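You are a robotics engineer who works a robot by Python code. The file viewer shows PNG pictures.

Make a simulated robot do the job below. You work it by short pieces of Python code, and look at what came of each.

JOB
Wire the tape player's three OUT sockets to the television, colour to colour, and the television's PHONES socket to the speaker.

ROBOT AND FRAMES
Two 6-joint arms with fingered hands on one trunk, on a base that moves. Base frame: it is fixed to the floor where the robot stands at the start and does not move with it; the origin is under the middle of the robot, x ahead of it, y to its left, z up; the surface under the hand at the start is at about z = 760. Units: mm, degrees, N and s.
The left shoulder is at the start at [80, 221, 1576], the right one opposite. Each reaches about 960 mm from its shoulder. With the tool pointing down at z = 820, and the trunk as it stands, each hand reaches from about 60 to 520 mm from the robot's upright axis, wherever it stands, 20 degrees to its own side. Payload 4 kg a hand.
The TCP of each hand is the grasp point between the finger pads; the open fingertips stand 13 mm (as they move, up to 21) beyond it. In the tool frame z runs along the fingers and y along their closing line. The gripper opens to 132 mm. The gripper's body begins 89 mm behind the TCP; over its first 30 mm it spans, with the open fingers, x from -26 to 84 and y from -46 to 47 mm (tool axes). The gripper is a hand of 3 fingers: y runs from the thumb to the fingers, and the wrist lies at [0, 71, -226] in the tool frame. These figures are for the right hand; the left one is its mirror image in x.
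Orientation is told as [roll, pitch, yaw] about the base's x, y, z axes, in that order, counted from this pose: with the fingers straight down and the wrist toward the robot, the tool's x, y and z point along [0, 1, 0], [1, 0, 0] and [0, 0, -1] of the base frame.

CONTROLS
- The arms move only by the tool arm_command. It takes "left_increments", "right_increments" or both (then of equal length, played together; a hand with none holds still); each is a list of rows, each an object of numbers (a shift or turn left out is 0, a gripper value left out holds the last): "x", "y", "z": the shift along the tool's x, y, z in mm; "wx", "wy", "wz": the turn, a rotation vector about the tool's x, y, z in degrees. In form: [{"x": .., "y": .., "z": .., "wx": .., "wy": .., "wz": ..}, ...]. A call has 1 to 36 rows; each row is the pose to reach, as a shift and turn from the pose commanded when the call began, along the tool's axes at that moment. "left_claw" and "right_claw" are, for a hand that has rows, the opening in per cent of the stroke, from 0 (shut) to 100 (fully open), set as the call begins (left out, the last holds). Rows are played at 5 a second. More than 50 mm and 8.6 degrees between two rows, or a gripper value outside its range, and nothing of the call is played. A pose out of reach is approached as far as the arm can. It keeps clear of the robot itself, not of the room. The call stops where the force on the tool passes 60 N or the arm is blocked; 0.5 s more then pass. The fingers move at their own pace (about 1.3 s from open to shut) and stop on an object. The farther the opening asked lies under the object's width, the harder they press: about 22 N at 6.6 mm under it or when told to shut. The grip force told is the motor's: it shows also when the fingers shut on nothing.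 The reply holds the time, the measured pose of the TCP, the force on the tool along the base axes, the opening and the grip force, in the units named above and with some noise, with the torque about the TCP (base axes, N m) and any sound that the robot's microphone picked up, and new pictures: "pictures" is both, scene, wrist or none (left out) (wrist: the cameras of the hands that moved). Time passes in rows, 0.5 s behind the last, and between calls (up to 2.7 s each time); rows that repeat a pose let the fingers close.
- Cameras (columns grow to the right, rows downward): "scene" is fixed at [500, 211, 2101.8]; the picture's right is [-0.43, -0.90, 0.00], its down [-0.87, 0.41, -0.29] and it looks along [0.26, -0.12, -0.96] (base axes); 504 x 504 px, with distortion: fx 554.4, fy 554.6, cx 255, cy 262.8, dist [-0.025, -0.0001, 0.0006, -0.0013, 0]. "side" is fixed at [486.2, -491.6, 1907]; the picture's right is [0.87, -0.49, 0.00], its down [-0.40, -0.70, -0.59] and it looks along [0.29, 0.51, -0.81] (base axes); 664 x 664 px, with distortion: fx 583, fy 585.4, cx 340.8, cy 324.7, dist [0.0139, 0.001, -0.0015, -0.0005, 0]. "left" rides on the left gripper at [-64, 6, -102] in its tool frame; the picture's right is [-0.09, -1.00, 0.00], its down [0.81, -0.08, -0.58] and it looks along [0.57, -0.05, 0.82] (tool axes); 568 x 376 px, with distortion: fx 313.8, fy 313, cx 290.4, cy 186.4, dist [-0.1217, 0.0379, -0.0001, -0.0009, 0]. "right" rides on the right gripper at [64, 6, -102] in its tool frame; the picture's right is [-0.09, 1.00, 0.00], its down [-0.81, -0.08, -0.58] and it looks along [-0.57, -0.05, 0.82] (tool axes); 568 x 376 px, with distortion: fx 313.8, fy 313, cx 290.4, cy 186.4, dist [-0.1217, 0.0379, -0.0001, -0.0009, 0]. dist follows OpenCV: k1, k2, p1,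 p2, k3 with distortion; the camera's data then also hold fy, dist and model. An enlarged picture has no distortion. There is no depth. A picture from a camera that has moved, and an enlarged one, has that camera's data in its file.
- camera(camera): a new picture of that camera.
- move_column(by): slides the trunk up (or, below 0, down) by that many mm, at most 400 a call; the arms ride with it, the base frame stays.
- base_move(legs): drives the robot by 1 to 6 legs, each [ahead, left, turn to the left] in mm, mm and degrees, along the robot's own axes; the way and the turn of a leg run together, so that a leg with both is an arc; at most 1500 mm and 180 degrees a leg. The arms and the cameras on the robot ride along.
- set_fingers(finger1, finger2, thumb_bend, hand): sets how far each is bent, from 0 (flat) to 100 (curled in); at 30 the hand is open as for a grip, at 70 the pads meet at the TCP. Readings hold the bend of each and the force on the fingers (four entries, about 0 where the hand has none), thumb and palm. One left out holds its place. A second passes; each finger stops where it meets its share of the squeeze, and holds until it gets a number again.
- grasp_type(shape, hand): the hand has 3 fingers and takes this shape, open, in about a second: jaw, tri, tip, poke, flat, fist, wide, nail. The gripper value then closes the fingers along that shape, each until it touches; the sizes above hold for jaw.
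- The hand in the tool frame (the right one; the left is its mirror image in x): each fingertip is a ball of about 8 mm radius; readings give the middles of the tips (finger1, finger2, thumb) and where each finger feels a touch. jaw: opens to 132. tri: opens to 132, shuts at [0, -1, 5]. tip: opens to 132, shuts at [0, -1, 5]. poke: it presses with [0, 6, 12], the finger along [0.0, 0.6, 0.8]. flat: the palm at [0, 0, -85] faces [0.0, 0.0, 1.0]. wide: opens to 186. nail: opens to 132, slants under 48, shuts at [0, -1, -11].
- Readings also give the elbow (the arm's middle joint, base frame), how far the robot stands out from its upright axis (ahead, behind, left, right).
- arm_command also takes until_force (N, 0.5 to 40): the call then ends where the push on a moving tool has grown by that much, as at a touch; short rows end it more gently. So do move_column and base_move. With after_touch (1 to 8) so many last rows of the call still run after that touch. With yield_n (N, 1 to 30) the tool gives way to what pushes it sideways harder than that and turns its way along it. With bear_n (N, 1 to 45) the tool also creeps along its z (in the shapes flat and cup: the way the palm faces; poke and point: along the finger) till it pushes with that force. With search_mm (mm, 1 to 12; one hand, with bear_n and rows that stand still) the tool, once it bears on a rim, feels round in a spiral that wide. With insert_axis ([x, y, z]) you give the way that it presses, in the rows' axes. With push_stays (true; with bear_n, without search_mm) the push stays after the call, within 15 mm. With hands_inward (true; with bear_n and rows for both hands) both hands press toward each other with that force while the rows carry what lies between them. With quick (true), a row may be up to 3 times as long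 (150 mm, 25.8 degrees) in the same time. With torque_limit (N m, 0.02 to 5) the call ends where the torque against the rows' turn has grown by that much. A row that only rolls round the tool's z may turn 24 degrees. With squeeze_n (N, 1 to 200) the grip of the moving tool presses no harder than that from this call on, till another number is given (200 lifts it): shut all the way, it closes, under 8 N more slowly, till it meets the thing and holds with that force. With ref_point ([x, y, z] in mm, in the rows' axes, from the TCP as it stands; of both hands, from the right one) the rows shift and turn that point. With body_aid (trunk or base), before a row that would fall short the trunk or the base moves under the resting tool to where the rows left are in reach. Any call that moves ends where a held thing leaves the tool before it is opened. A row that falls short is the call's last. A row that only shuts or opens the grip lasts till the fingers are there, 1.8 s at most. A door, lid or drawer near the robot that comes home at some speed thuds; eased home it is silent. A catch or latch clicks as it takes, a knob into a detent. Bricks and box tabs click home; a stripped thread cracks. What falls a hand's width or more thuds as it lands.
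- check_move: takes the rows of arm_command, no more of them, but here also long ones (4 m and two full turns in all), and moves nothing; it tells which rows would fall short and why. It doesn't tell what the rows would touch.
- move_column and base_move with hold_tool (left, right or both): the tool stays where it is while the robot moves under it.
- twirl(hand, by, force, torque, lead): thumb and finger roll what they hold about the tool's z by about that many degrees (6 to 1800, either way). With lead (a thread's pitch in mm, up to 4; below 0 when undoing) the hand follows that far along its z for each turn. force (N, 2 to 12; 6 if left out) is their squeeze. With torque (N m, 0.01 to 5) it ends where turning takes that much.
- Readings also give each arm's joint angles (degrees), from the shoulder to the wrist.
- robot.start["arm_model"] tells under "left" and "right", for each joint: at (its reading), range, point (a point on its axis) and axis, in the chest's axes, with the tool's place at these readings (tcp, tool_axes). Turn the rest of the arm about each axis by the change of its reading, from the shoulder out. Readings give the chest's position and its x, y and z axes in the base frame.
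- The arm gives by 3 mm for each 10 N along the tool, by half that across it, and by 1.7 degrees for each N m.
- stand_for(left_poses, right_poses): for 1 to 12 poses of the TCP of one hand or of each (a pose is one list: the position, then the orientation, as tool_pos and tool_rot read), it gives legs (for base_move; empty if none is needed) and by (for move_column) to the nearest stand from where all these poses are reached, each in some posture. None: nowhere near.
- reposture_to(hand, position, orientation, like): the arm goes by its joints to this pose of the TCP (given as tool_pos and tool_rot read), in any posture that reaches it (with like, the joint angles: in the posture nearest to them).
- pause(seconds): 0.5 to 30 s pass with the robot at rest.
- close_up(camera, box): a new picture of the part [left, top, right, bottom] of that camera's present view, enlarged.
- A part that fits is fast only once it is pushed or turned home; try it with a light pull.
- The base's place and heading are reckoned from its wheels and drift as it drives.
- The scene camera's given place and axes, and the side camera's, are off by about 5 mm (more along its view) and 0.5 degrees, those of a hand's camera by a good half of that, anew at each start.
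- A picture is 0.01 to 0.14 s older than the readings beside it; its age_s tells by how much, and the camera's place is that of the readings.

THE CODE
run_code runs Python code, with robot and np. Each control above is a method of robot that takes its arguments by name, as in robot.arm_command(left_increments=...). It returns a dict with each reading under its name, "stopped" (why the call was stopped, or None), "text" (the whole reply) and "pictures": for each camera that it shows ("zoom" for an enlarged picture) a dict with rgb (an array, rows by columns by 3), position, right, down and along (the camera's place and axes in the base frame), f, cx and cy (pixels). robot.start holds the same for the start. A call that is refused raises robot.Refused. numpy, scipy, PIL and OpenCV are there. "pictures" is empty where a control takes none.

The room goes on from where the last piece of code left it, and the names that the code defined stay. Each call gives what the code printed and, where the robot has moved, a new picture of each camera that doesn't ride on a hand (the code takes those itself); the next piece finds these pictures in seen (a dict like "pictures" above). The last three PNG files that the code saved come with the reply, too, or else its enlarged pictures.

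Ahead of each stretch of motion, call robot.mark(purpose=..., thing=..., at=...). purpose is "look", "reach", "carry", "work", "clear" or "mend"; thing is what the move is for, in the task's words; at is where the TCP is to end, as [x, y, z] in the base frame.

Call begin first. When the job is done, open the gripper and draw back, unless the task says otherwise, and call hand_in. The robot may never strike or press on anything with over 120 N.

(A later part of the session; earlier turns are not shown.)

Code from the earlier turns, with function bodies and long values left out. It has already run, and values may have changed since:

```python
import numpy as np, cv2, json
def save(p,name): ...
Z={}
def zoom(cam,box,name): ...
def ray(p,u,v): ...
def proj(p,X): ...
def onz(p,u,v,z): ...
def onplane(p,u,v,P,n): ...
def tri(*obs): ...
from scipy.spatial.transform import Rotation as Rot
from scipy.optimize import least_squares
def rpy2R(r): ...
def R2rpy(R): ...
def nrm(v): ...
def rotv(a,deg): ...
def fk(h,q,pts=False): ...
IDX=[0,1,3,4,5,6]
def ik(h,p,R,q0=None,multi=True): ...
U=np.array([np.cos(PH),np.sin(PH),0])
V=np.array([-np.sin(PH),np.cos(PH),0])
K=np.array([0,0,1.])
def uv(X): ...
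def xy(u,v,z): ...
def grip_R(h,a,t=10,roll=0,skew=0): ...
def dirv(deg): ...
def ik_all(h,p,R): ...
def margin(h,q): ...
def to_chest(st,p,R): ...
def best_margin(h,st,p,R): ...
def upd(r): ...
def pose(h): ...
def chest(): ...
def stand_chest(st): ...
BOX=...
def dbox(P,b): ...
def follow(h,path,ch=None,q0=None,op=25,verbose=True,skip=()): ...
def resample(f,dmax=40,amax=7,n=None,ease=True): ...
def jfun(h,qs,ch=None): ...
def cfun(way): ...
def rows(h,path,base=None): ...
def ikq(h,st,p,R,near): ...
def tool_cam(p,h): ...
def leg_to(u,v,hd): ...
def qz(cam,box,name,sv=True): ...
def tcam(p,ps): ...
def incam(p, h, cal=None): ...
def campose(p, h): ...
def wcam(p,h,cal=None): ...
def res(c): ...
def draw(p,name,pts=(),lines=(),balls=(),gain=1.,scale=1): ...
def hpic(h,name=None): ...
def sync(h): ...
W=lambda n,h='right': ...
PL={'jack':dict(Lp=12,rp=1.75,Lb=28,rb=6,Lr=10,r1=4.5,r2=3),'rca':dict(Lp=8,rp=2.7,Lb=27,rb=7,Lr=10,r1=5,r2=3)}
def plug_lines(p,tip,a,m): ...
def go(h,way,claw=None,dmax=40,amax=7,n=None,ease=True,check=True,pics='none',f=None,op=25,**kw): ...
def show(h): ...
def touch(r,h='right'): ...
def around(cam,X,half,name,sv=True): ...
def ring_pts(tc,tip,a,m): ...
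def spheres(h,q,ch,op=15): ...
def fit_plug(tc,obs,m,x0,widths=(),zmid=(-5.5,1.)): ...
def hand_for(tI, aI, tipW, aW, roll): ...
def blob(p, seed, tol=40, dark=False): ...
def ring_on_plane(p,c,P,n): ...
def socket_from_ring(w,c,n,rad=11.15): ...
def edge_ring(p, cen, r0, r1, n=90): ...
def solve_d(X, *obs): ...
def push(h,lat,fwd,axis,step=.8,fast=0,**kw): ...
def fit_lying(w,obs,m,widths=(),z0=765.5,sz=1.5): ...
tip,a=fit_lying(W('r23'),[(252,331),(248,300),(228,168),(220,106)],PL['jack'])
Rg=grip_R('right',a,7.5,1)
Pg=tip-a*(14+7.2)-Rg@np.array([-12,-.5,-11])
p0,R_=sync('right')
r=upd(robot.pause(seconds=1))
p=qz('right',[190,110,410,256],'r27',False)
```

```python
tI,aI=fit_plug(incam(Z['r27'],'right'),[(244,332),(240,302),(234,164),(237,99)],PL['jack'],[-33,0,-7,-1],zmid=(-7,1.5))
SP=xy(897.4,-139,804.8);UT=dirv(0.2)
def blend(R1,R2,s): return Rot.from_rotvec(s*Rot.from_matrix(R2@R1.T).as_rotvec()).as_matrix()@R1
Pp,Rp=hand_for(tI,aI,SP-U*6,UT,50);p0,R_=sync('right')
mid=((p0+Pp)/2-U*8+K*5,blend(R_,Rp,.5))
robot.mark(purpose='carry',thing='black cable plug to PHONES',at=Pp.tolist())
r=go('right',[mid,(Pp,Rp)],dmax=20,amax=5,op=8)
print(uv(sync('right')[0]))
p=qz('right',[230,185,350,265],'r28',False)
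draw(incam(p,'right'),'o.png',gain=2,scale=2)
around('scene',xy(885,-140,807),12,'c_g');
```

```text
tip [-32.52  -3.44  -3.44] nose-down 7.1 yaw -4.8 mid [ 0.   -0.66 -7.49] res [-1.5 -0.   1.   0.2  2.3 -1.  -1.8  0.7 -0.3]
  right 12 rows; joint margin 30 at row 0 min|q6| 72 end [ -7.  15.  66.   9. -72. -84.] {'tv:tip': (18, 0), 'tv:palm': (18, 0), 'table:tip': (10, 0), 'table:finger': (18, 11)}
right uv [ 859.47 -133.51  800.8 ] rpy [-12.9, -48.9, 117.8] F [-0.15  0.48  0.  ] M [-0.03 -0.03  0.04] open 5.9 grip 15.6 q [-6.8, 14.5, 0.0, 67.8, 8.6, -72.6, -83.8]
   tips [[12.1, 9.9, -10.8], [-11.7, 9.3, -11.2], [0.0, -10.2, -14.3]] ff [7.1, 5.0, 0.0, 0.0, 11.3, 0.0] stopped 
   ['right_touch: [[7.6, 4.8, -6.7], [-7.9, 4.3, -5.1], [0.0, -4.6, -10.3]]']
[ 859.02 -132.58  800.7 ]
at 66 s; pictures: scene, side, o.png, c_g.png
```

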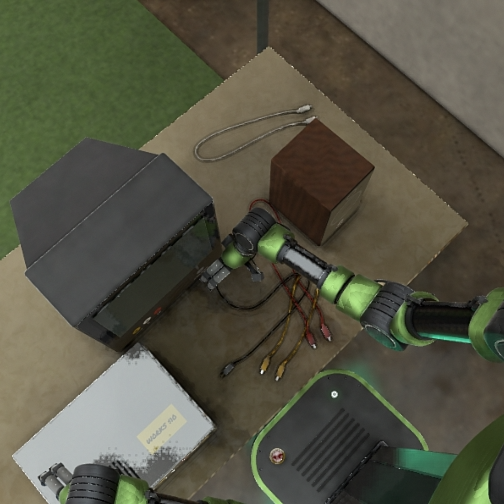

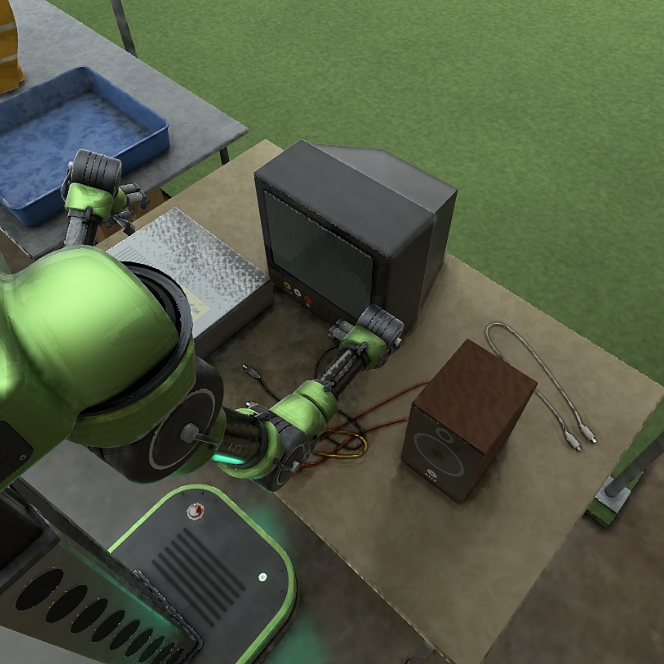

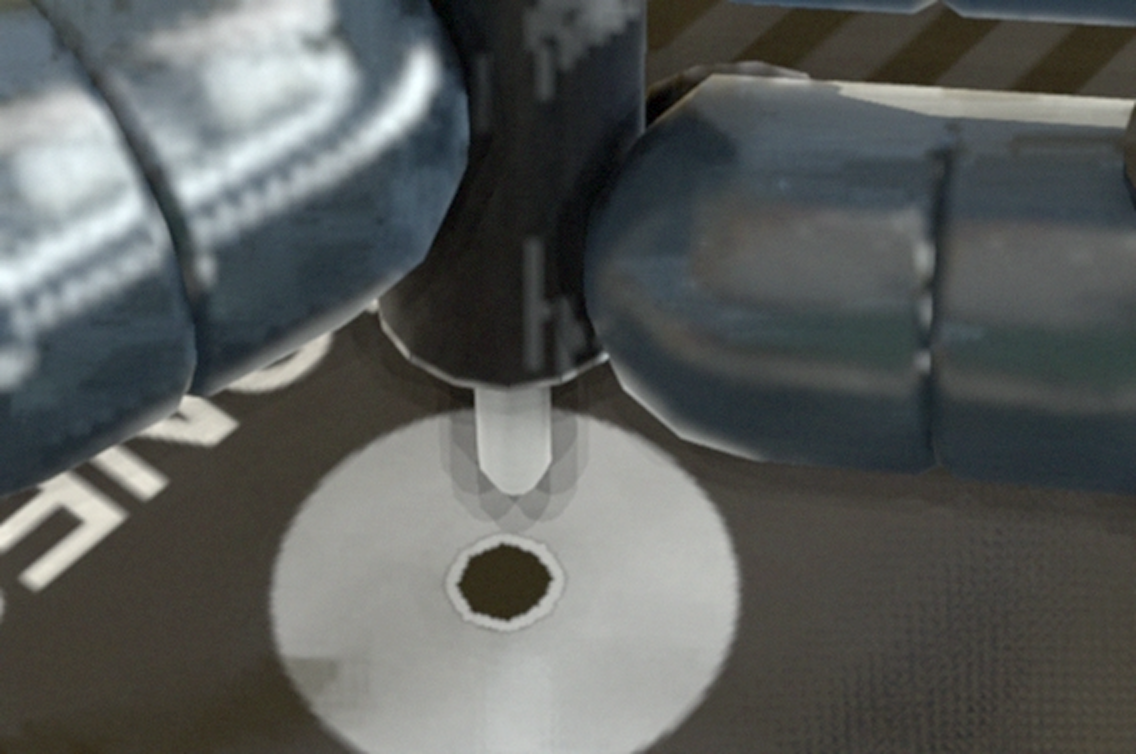

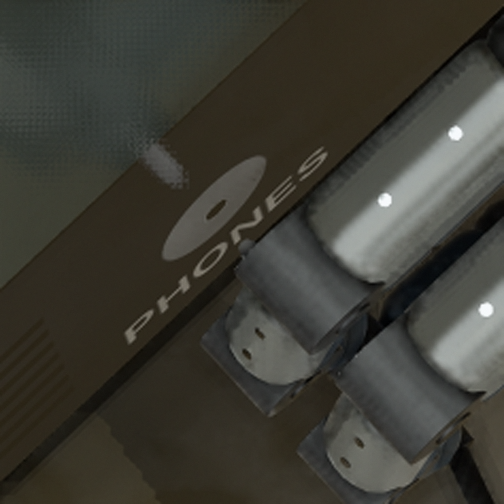

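```python
w=W('r28');c=edge_ring(Z['r28'],(252,298),80,125);Sw=socket_from_ring(w,c,U,11.5)[0];print('socket',uv(Sw))
d=solve_d(Sw,(w,(257,230),(252.5,291),2),(Z['c_g'],(247,248),(217,210),1))
P,R=campose(Z['r28'],'right');o,dd=ray(w,257,230);t2=o+dd*np.linalg.norm(P+R@(tI-aI*1.75)-o);print('by plug fit',uv(Sw-t2))
d=(d*2+uv(Sw-t2))/3
robot.mark(purpose='work',thing='black cable plug into PHONES',at=(pose('right')[0]+U*21).tolist())
r=push('right',xy(0,d[1],d[2]),d[0]-2.2,U,step=2,until_force=3)
p=qz('right',[230,185,350,265],'r29',False)
draw(incam(p,'right'),'o.png',gain=2,scale=2)
around('scene',xy(885,-140,807),12,'c_g');
```

```text
socket [ 896.28 -139.67  805.57]
d [ 8.17 -1.23  0.35] res [ 0.05 -0.16  0.05 -0.33]
by plug fit [ 7.39 -1.72  0.76]
right uv [ 865.47 -135.16  800.6 ] rpy [-12.8, -48.9, 117.8] F [ 0.1   0.28 -1.  ] M [ 0.01 -0.01 -0.04] open 5.9 grip 15.1 q [-6.6, 15.5, 0.0, 66.4, 8.7, -72.3, -84.1]
   tips [[12.1, 9.9, -10.8], [-11.7, 9.3, -11.2], [0.0, -10.2, -14.3]] ff [7.0, 5.0, 0.1, 0.1, 11.3, 0.0] stopped 
   ['right_touch: [[8.4, 5.3, -6.7], [-8.7, 4.0, -5.4], [-0.2, -5.5, -10.3]]']
moved [ 7.17  0.2  -0.32]
at 67 s; pictures: scene, side, o.png, c_g.png
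```

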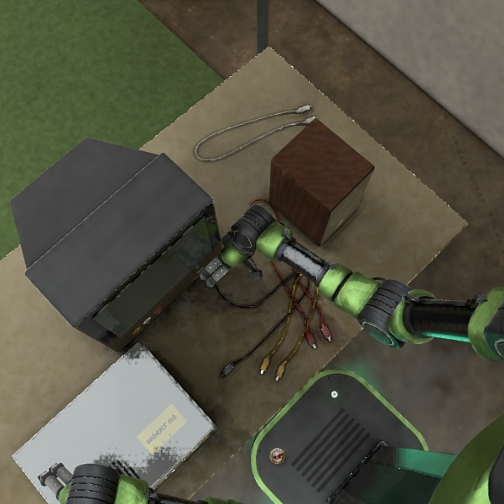

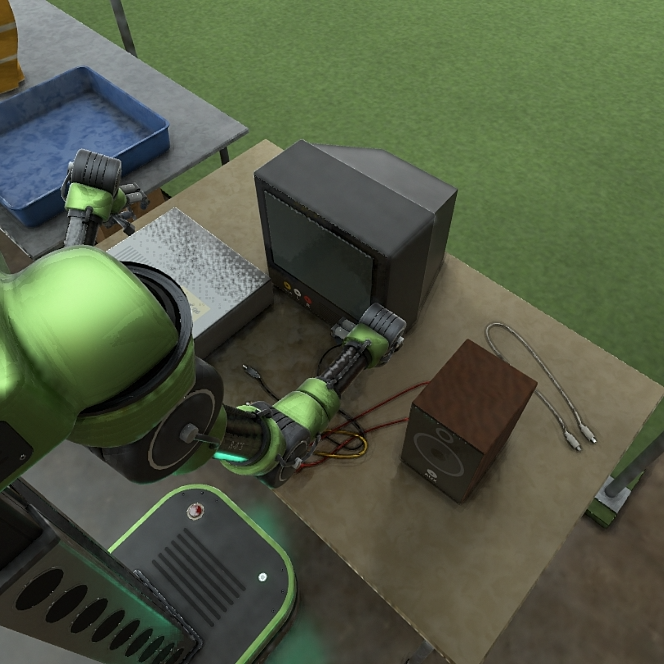

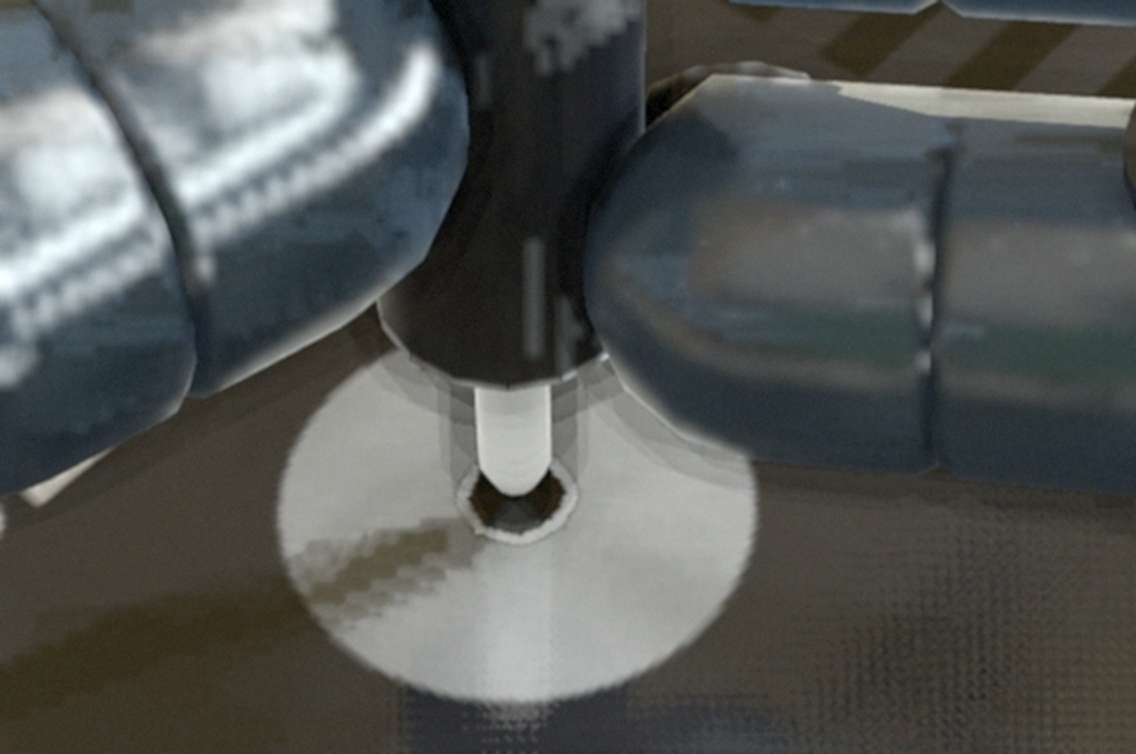

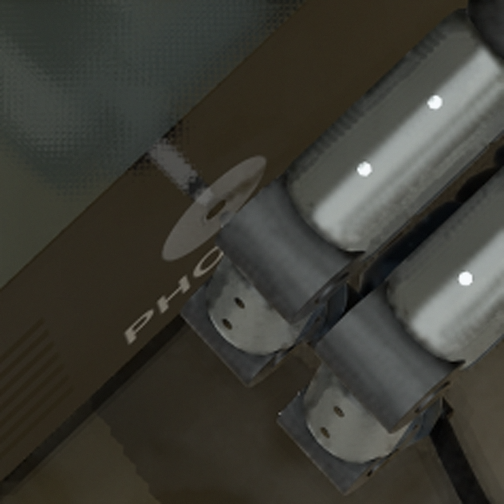

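```python
r=push('right',np.zeros(3),15.5,UT,step=.7,until_force=4)
p=qz('right',[190,110,410,256],'r30',False)
draw(incam(p,'right'),'o.png',gain=2,scale=2)
around('scene',xy(885,-140,807),12,'c_g');
```

```text
right uv [ 871.26 -133.86  801.3 ] rpy [-12.9, -48.9, 117.8] F [-1.03 -0.48  0.5 ] M [ 0.01 -0.04  0.02] open 5.8 grip 22.1 q [-6.5, 16.6, 0.0, 64.9, 8.7, -71.8, -84.2]
   tips [[12.1, 9.9, -10.8], [-11.7, 9.3, -11.2], [0.0, -10.2, -14.3]] ff [11.0, 8.1, 0.0, 0.0, 17.0, 0.0] stopped stopped in row 14 (right hand): the force on the tool changed by as much as was asked; the commanded pose now lies on the row's line, as far along as 
   ['right_touch: [[8.8, 5.0, -6.1], [-9.7, 4.0, -4.4], [0.2, -5.0, -9.8]]']
moved [ 5.03 -2.13  1.92]
at 70 s; pictures: scene, side, o.png, c_g.png
```

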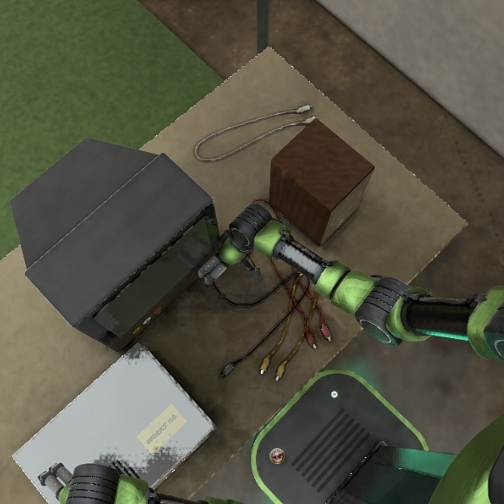

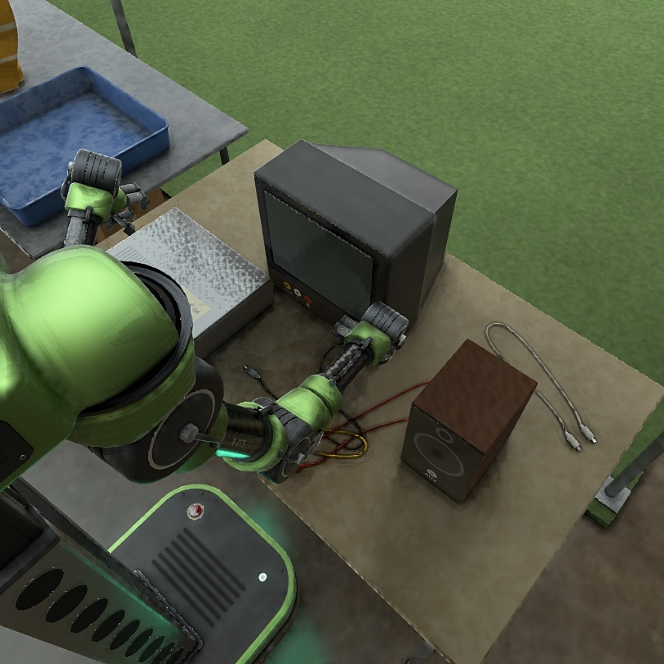

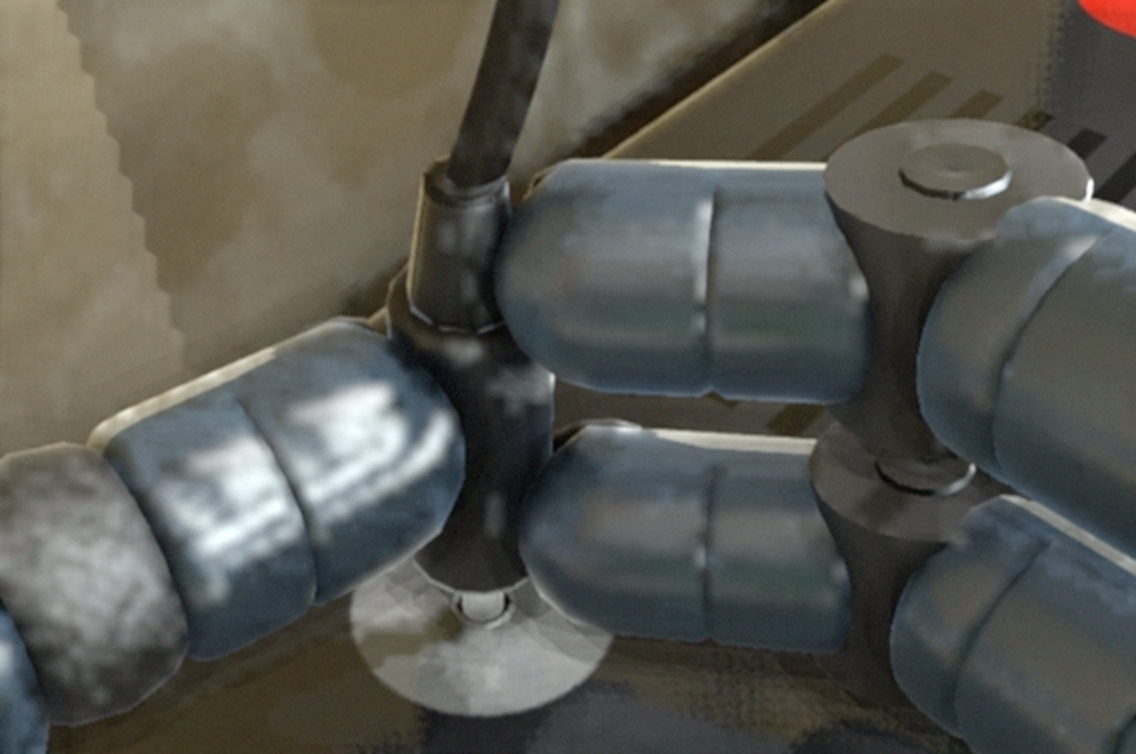

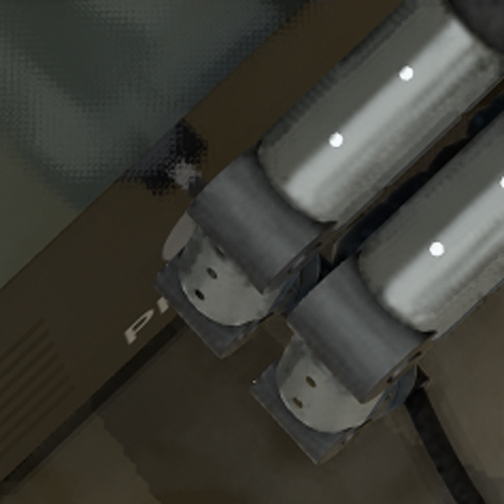

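```python
r=push('right',np.zeros(3),11.5,UT,step=.7,until_force=12)
p=qz('right',[190,110,410,256],'r31',False)
draw(incam(p,'right'),'o.png',gain=2,scale=2)
around('scene',xy(885,-140,807),16,'c_g');
```

```text
right uv [ 875.95 -133.55  799.4 ] rpy [-12.9, -48.9, 117.8] F [-3.01  1.09  2.2 ] M [ 0.01 -0.01 -0.03] open 5.3 grip 21.7 q [-6.4, 17.7, 0.0, 63.2, 8.7, -71.2, -84.3]
   tips [[12.1, 9.9, -10.8], [-11.7, 9.3, -11.2], [-0.4, -10.5, -12.5]] ff [13.0, 9.6, 0.1, 0.0, 18.8, 0.1] stopped stopped in row 17 (right hand): the force on the tool changed by as much as was asked; the commanded pose now lies on the row's line, as far along as 
   ['right_touch: [[7.6, 5.1, -5.8], [-10.3, 4.7, -4.9], [-0.6, -4.9, -10.1]]']
moved [ 6.12  1.02 -3.32]
at 74 s; pictures: scene, side, o.png, c_g.png
```

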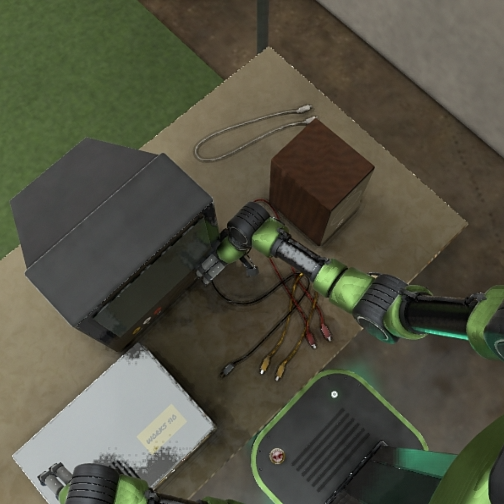

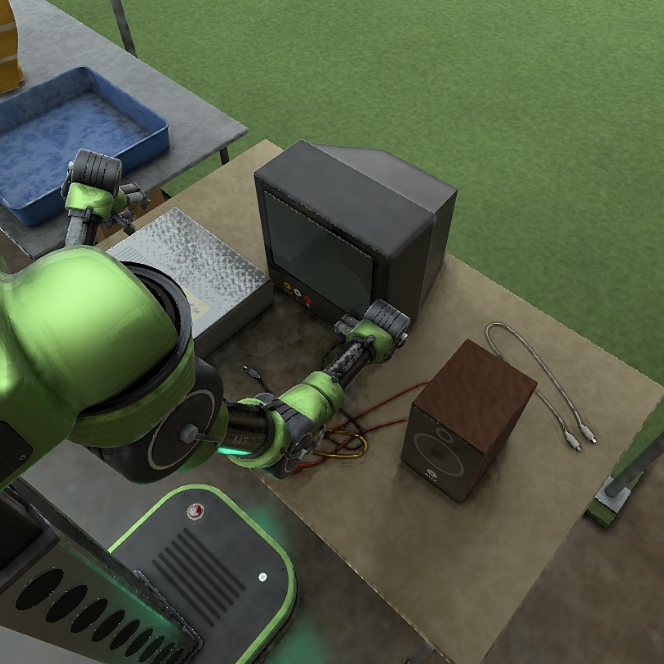

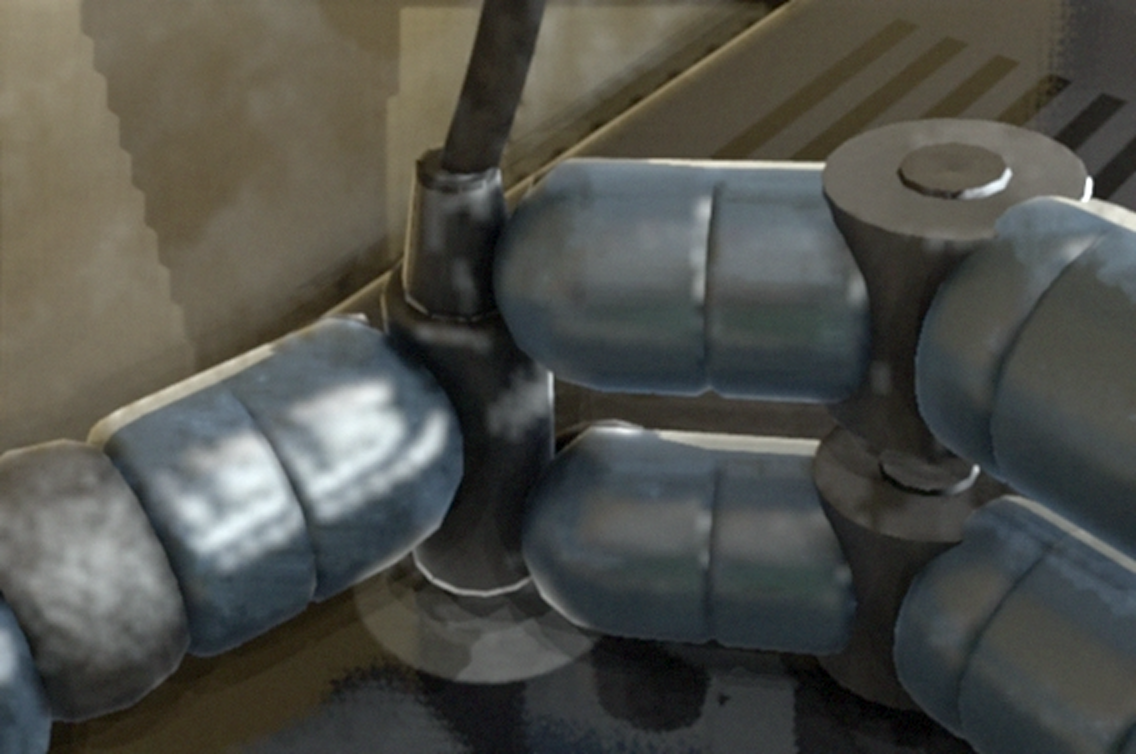

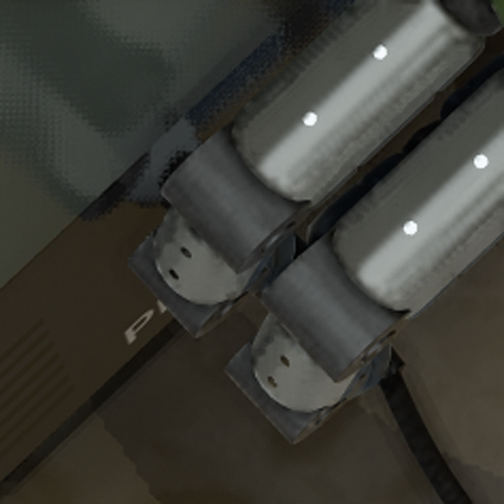

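```python
def gap(w,ringpx,rimpx,rb,n,S0_):
    # socket from the ring's far edge + known axis; plug's front rim on the same axis
    def pts(x):
        S=S0_+xy(*x[:3]);e1=nrm(np.cross(n,S-w['position']));e2=np.cross(n,e1)
        if e2@(w['position']-S)<0: e2=-e2
        return S,e1,e2
    def res(x):
        S,e1,e2=pts(x);a_=proj(w,[S+e2*11.5,S-n*x[3]+e2*rb])
        return np.r_[a_[0]-ringpx,a_[1]-rimpx,x[:3]/1.5]
    s=least_squares(res,np.zeros(4));print('gap %.1f'%s.x[3],s.x[:3],s.fun.round(1));return s.x[3]
Sm=xy(896.8,-139.3,805)
gap(W('r29'),(260,352),(255,193),5.8,UT,Sm);gap(W('r30'),(241,358),(238,296),5.8,UT,Sm);gap(W('r31'),(243,341.5),(239,297.5),5.8,UT,Sm)
print(r['text'][-600:])
```

```text
gap 15.1 [0.15 0.21 0.57] [-0.4  0.   0.3 -0.   0.1  0.1  0.4]
gap 8.9 [ 0.81 -0.77  0.8 ] [-0.7 -0.1  0.6 -0.   0.5 -0.5  0.5]
gap 3.9 [ 0.04 -1.02 -1.03] [-1.4  0.   1.4 -0.   0.  -0.7 -0.7]
0.6, -4.9, -10.1]]
right_joint angles: [-6.4, 17.7, 0.0, 63.2, 8.7, -71.2, -84.3]
right_elbow: [583.7, -105.7, 1090.9]
right joints allow a turn about the tool's z of: [70.0, -70.0]
trunk travel left (down, up): [-689.0, 151.0]
robot x, y, heading: [296.2, 10.6, 20.0]
stands out: [615.0, 290.0, 487.0, 299.0]
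chest position: [300.3, 9.7, 1437.2]
chest axes: [[0.9392, 0.3434, -0.0019], [-0.3434, 0.9392, -0.0005], [0.0016, 0.0011, 1.0]]
stopped in row 17 (right hand): the force on the tool changed by as much as was asked; the commanded pose now lies on the row's line, as far along as the tool got
at 74 s; pictures: none, as the robot has not moved
```

```python
p0,R_=sync('right');ax=R_.T@UT
lat=rows('right',[(p0+K*.4+V*.2,R_)]*7,(p0,R_))
r=upd(robot.arm_command(right_increments=lat,bear_n=16,insert_axis=ax.tolist()));show('right');touch(r);print(uv(sync('right')[0]))
p=qz('right',[190,110,410,256],'r32',False)
draw(incam(p,'right'),'o.png',gain=2,scale=2)
around('scene',xy(885,-140,807),16,'c_g');
```

```text
right uv [ 880.87 -134.06  799.  ] rpy [-12.6, -48.8, 117.7] F [-14.11   0.99   3.5 ] M [-0.02 -0.15 -0.11] open 5.3 grip 22.2 q [-6.4, 19.1, 0.0, 60.9, 8.8, -70.6, -84.6]
   tips [[12.1, 9.9, -10.8], [-11.7, 9.3, -11.2], [-0.4, -10.5, -12.5]] ff [13.7, 10.9, 0.0, 0.1, 18.8, 0.0] stopped 
   ['right_mean force: [-10.6, -3.77, 3.57]', 'right_touch: [[7.6, 5.5, -5.6], [-10.6, 5.4, -5.2], [-0.2, -5.7, -10.2]]', 'heard: snap']
[ 881.3  -133.01  800.29]
at 76 s; pictures: scene, side, o.png, c_g.png
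```

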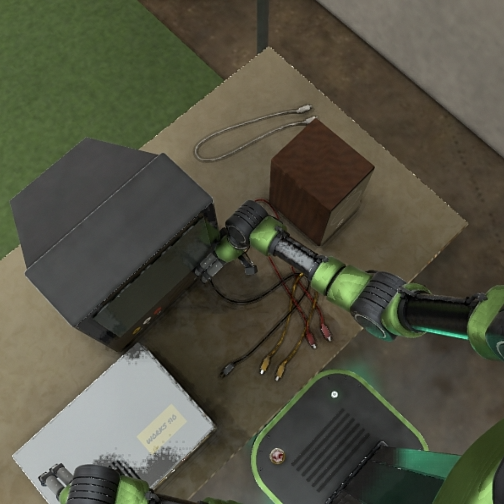

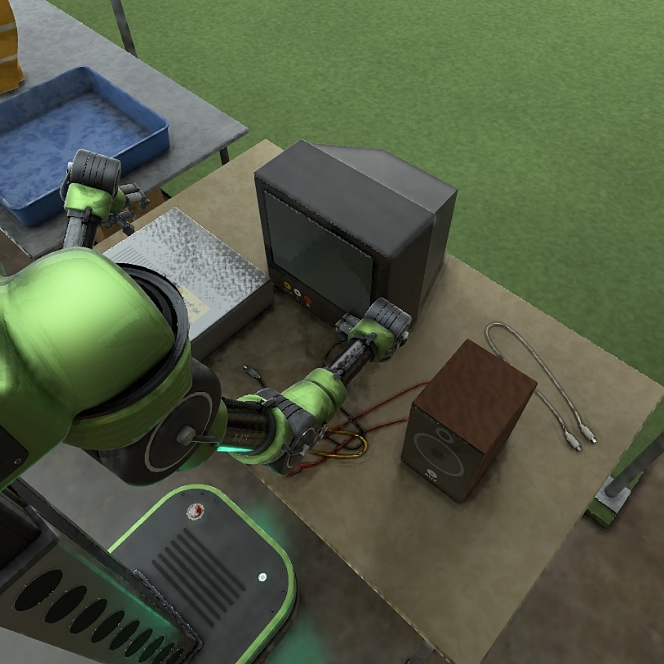

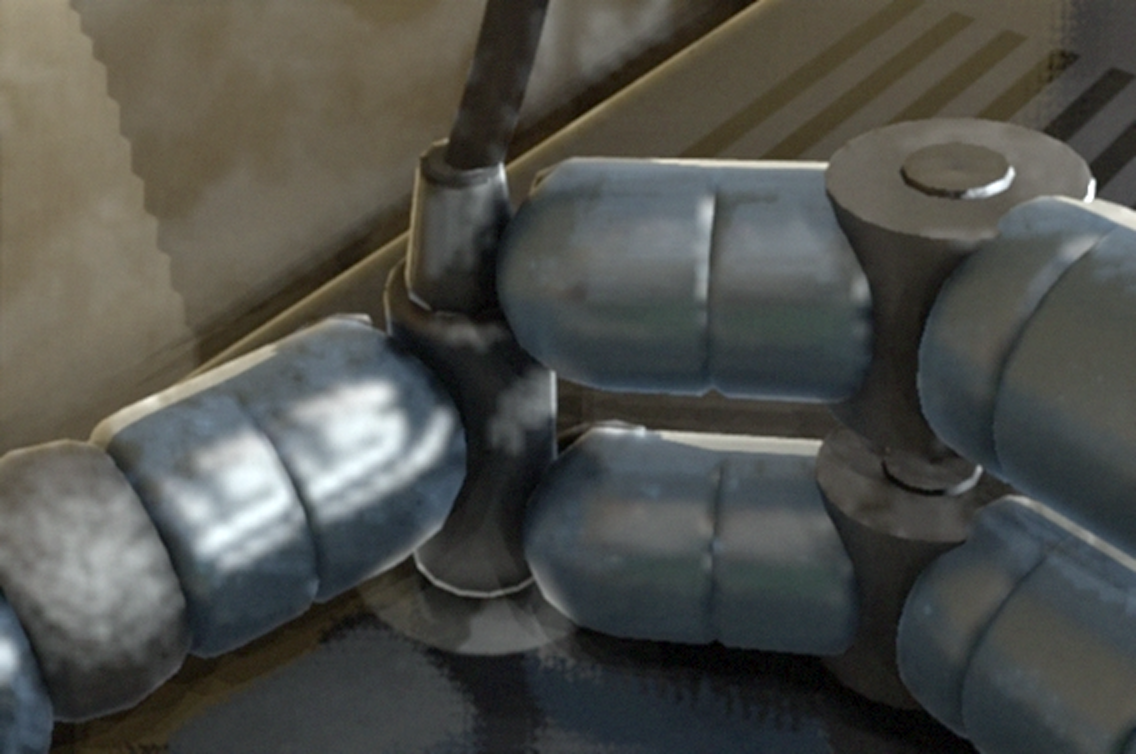

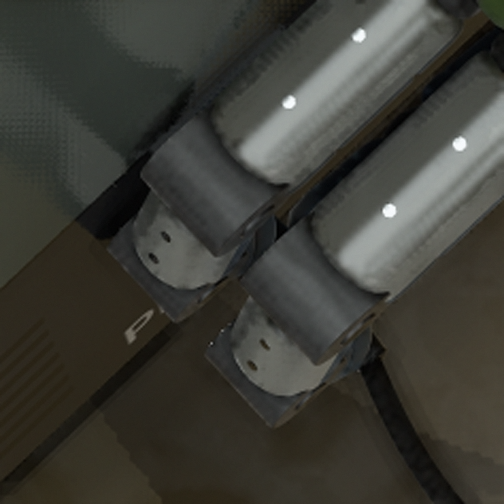

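```python
gap(W('r32'),(243,327.5),(240,298),5.8,UT,Sm)
p0,R_=sync('right');ax=R_.T@UT
r=upd(robot.arm_command(right_increments=[{}]*4,bear_n=3,insert_axis=(-ax).tolist()));show('right');touch(r);print(uv(sync('right')[0]))
p=qz('right',[190,110,410,256],'r33',False)
draw(incam(p,'right'),'o.png',gain=2,scale=2)
```

```text
gap 0.3 [ 0.49 -0.46  0.39] [-1.1 -0.   1.1 -0.   0.3 -0.3  0.3]
right uv [ 875.86 -136.71  800.2 ] rpy [-13.0, -48.9, 117.7] F [-1.43 -4.8   2.9 ] M [ 0.04 -0.03  0.  ] open 0.0 grip 9.7 q [-6.3, 17.2, 0.0, 64.0, 8.7, -71.5, -84.4]
   tips [[12.0, 2.7, -14.7], [-12.1, 2.3, -15.5], [0.4, -6.6, -13.7]] ff [0.0, 7.2, 0.0, 0.0, 6.6, 0.1] stopped 
   ['right_mean force: [0.13, -1.37, 2.08]', 'right_touch: [-, [-7.5, 1.2, -8.3], [-2.2, -3.1, -9.5]]']
[ 875.57 -134.45  798.7 ]
at 78 s; pictures: scene, side, o.png
```

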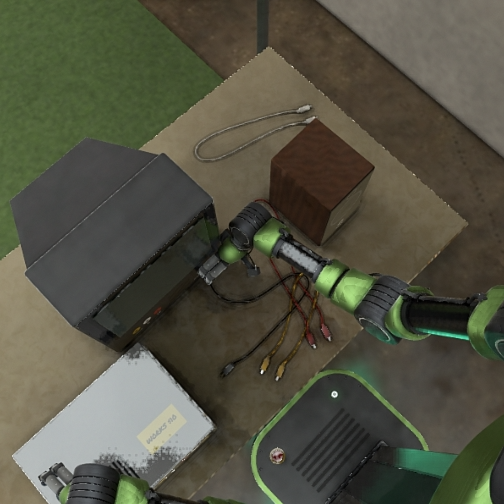

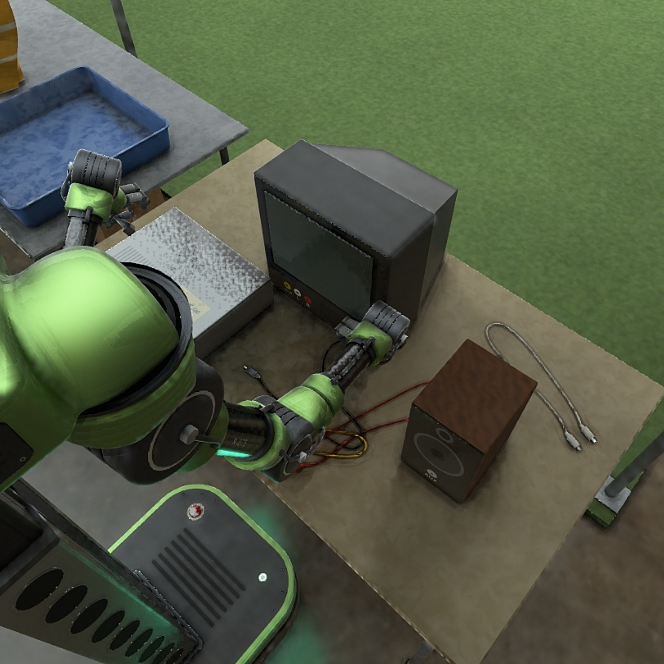

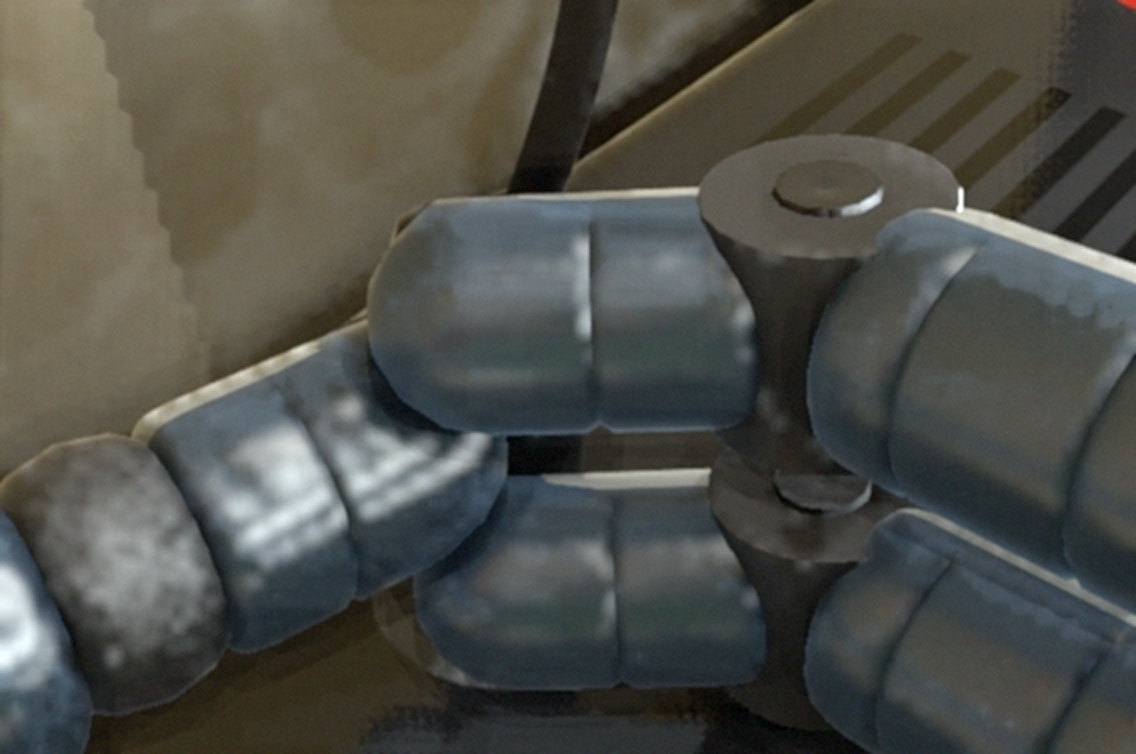

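```python
for q in ([20,-20,0,115,-20,-90,-60],[30,-25,0,120,-20,-90,-80],[35,-20,0,125,-25,-100,-80],[25,-30,0,125,-10,-90,-85]):
    T_,R_=fk('right',q);c,Rc=chest();print(q,uv(Rc@T_+c),uv((Rc@R_)[:,2]))
    S=spheres('right',np.array(q,float),(c,Rc),22);print({b:round((dbox(uv(S[:,:3]),BOX[b])-S[:,3]).min()) for b in BOX})
def evalq(h,st,P,R,op=10):
    qs=[q for q in ik_all(h,*to_chest(st,P,R))]
    if not qs: return 'far'
    q=qs[0];S=spheres(h,q,stand_chest(st),op);d_=dbox(uv(S[:,:3]),BOX['tv'])-S[:,3]
    return '%s m%d w%d'%(q[IDX].round().astype(int),margin(h,q),d_[S[:,4]>=4].min())
for st in [(282,-91,0,-140),(282,-91,0,-80),(282,-91,0,-200),(300,-200,0,-140),(300,-200,0,-60),(300,-200,0,-220),(300,-330,0,-200),(300,-330,0,-30)]:
    print(st,'yelA',evalq('left',st,xy(630,-98,759),grip_R('left',dirv(113),10,2)),'vY',evalq('left',st,xy(588,118,800),grip_R('left',dirv(-1.5),10,-20,-4)),'tvY',evalq('left',st,xy(878,68,800),grip_R('left',dirv(0),10,52,-4)))
print(grip_R('left',U,10,0,-4).T@U,grip_R('right',U,10,0,4).T@U)
```

```text
[20, -20, 0, 115, -20, -90, -60] [ 659.77 -424.49  835.8 ] [ 0.47  0.11 -0.88]
{'tv': 277, 'vcr': 433, 'spk': 46, 'table': 68}
[30, -25, 0, 120, -20, -90, -80] [ 588.83 -435.44  838.89] [ 0.33  0.19 -0.92]
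{'tv': 335, 'vcr': 440, 'spk': 116, 'table': 73}
[35, -20, 0, 125, -25, -100, -80] [ 590.94 -489.03  889.79] [ 0.33  0.07 -0.94]
{'tv': 347, 'vcr': 444, 'spk': 110, 'table': 125}
[25, -30, 0, 125, -10, -90, -85] [ 580.8  -360.95  855.47] [ 0.33  0.4  -0.86]
{'tv': 312, 'vcr': 402, 'spk': 140, 'table': 86}
(282, -91, 0, -140) yelA [ -33    9   71   31 -111   63] m4 w129 vY [  0 -28 115 -20 -82 -81] m31 w299 tvY far
(282, -91, 0, -80) yelA [ -33   14   55   29 -100   56] m14 w131 vY [  0 -26 104 -21 -73 -78] m39 w299 tvY far
(282, -91, 0, -200) yelA [ -33    7   84   34 -120   69] m-5 w128 vY [  0 -29 126 -20 -91 -84] m21 w299 tvY far
(300, -200, 0, -140) yelA [ -20   -1   84   24 -119   51] m-3 w133 vY [  32  -26  114  -14  -73 -112] m32 w290 tvY far
(300, -200, 0, -60) yelA [ -20    4   64   22 -105   45] m10 w135 vY [  32  -23   98  -16  -61 -108] m42 w291 tvY far
(300, -200, 0, -220) yelA [ -20   -3   99   28 -131   58] m-15 w130 vY [  32  -27  128  -14  -86 -115] m19 w289 tvY [ -20   24   47  -87 -105  -61] m10 w5
(300, -330, 0, -200) yelA [   1   -6   99   10 -135   30] m-19 w139 vY [  53  -13  114   -7  -82 -137] m32 w282 tvY [ -5  20  50 -92 -91 -60] m24 w4
(300, -330, 0, -30) yelA [   1    3   58    7 -104   24] m10 w137 vY [  53   -9   81   -9  -54 -132] m39 w283 tvY far
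[0.98 0.07 0.17] [-0.98  0.07  0.17]
at 78 s; pictures: none, as the robot has not moved
```

```python
def chain(*fs):
    n=len(fs)
    def f(s):
        i=min(int(s*n),n-1);return fs[i](s*n-i)
    return f
def q_of(h,P,R,near):
    c,Rc=chest();qs=ik_all(h,Rc.T@(P-c),Rc.T@R);near=np.array(near,float)
    return min([near+(a-near+180)%360-180 for a in qs],key=lambda a:np.abs(a-near).sum())
def fkw(h,q,ch=None):
    c,Rc=ch or chest();T_,R_=fk(h,q);return Rc@T_+c,Rc@R_
p0,R_=sync('right')
qpark=np.array([35,-20,0,125,-25,-100,-80.]);Pk,Rk=fkw('right',qpark)
way=[(p0-R_[:,2]*8-U*.5,R_),(p0-R_[:,2]*35-U*25,R_),(xy(730,-270,880),blend(R_,Rk,.4)),(Pk,Rk)]
follow('right',resample(cfun([(p0,R_)]+way),40,7),op=22)
robot.mark(purpose='clear',thing='black cable plug in PHONES',at=Pk.tolist())
r=upd(robot.arm_command(right_increments=[{}],right_claw=15));show('right');touch(r)
r=go('right',way,check=False)
around('scene',xy(870,-140,800),25,'c_g');around('side',xy(870,-140,800),30,'s_g');
```

```text
right 14 rows; joint margin 12 at row 9 min|q6| 74 end [  35.  -20.  125.  -25. -100.  -80.] {'tv:tip': (12, 0), 'tv:finger': (14, 0), 'spk:flange': (42, 5), 'table:tip': (30, 0), 'table:finger': (23, 0)}
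right uv [ 874.44 -135.66  799.3 ] rpy [-12.9, -48.9, 117.8] F [-0.25  0.2  -0.8 ] M [-0.02 -0.02 -0.01] open 19.3 grip 0.0 q [-6.3, 17.2, 0.0, 63.9, 8.8, -71.5, -84.5]
   tips [[11.4, 18.3, -9.9], [-11.7, 19.1, -10.3], [0.2, -18.9, -11.8]] ff [0.0, 0.1, 0.0, 0.0, 0.0, 0.1] stopped 
   ['right_mean force: [0.41, -1.62, 0.93]']
right uv [ 588.88 -488.36  889.5 ] rpy [-10.1, -17.2, 64.4] F [0.2  0.25 0.6 ] M [-0.01 -0.05  0.01] open 19.2 grip 0.0 q [36.1, -20.5, 0.0, 125.3, -24.4, -99.5, -80.7]
   tips [[11.9, 17.8, -11.6], [-12.6, 17.5, -9.9], [0.2, -18.9, -11.8]] ff [0.0, 0.1, 0.1, 0.0, 0.0, 0.0] stopped 
   []
at 83 s; pictures: scene, side, c_g.png, s_g.png
```

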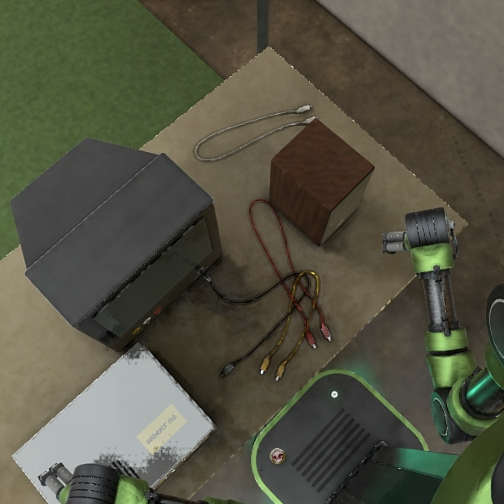

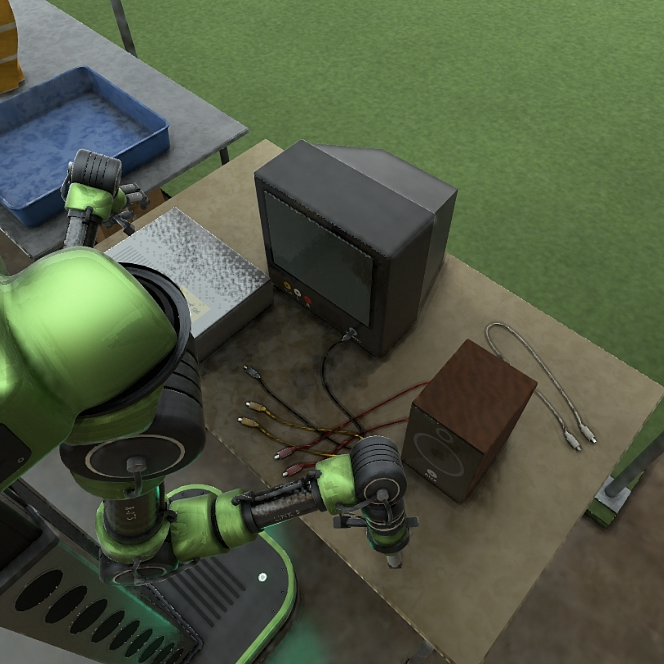

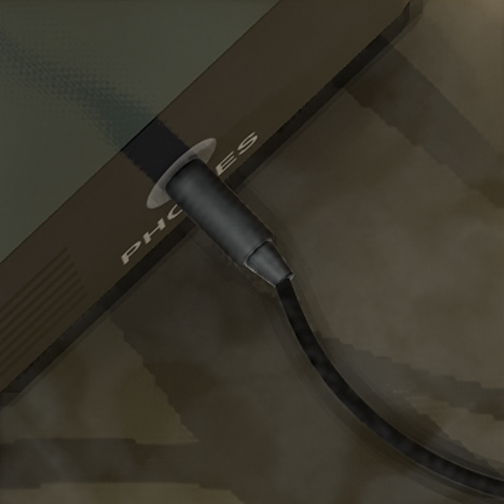

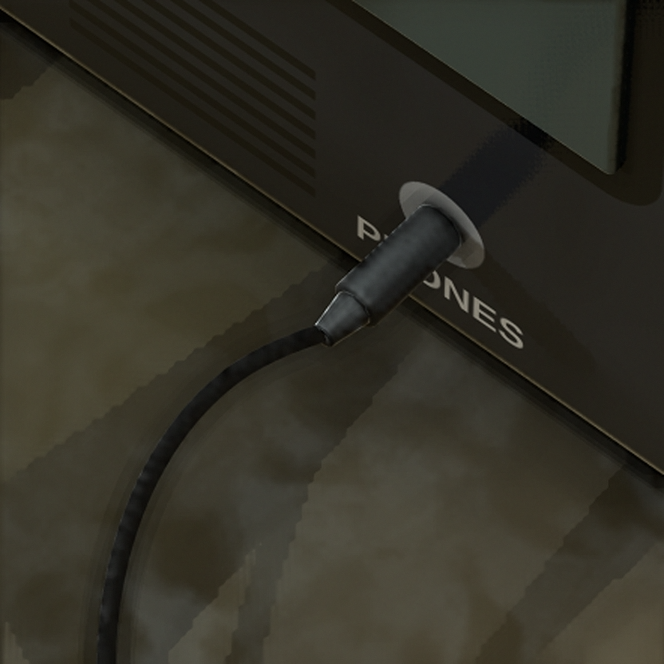

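```python
qz('scene',[105,230,235,360],'c_tv2',False);qz('side',[260,240,400,380],'s_tv2',False)
for a_,b_,cs,rr in(('c_tv','c_tv2',[(122,390),(204.5,312.5)],(4,20)),('s_tv','s_tv2',[(128.5,215.5),(226,283.5)],(9,24))):
    for cen in cs:
        A=Z[a_]['rgb'].astype(np.float32).mean(2);B=Z[b_]['rgb'].astype(np.float32).mean(2);x,y=map(int,cen)
        print(a_,cv2.phaseCorrelate(A[y-32:y+32,x-32:x+32],B[y-32:y+32,x-32:x+32],cv2.createHanningWindow((64,64),cv2.CV_32F))[0])
around('scene',xy(870,60,830),22,'c_g');around('side',xy(870,60,830),28,'s_g');
```

```text
c_tv (-0.06021658338666214, -0.15271545829176603)
c_tv (-0.016761505583687608, -0.034637458843363333)
s_tv (0.119268847749467, -0.018850469540069525)
s_tv (0.02390113756778689, -0.03734849023167186)
at 83 s; pictures: c_g.png, s_g.png
```

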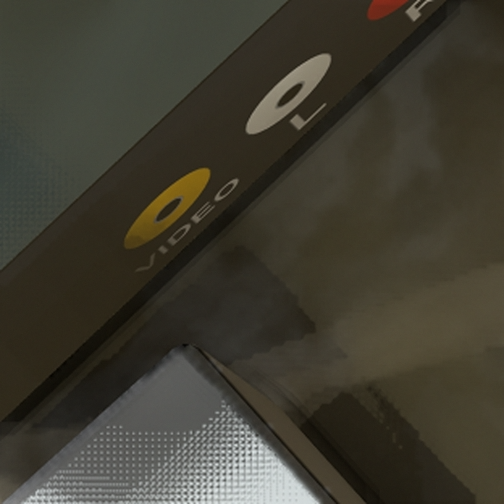

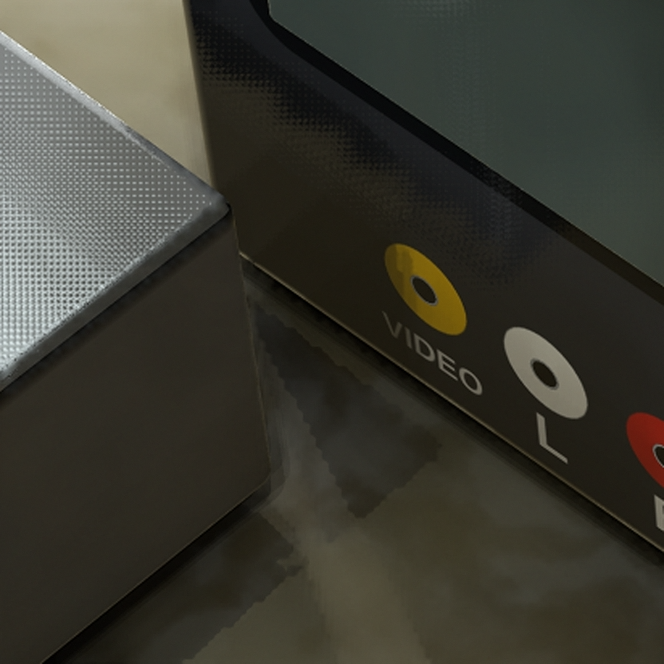

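```python
cY=tri(('c_g',168,208),('s_g',425,289))[0];cV=tri(('c_g',187,344),('s_g',232,206))[0];print(uv(cY),uv(cV),uv(cV-cY))
print(uv(onz(Z['s_g'],272,490,764)))
robot.mark(purpose='reach',thing='yellow cable plug for the tape player OUT VIDEO',at=xy(630,-98,790).tolist())
r=upd(robot.move_column(by=75));show('left')
r=upd(robot.grasp_type(shape='nail',hand='left'));show('left')
Z['l_open']=hpic('left');save(Z['l_open'],'l.png')
```

```text
[896.38  65.25 813.01] [860.72  79.18 860.38] [-35.66  13.93  47.36]
[866.35  81.97 764.  ]
left uv [ 731.38  372.41 1063.8 ] rpy [31.7, -32.2, -1.7] F [-0.63  0.02  0.7 ] M [ 0.02 -0.03  0.01] open 27.1 grip 0.1 q [27.7, -5.2, 0.0, 123.6, -25.3, -105.6, -40.1]
   tips [[-12.4, 21.5, 5.6], [11.9, 20.5, 4.6], [0.2, -22.2, 4.3]] ff [0.1, 0.0, 0.0, 0.0, 0.1, 0.1] stopped 
left uv [ 731.2  372.8 1064.2] rpy [31.7, -32.2, -1.6] F [-0.27 -0.75 -0.6 ] M [-0.01 -0.01  0.01] open 131.4 grip 0.1 q [27.8, -5.2, 0.0, 123.7, -25.3, -105.7, -40.2]
   tips [[-11.9, 72.7, 6.2], [11.5, 73.4, 6.3], [-0.3, -72.1, 4.7]] ff [0.1, 0.1, 0.0, 0.0, 0.0, 0.0] stopped
at 85 s; pictures: scene, side, l.png
```

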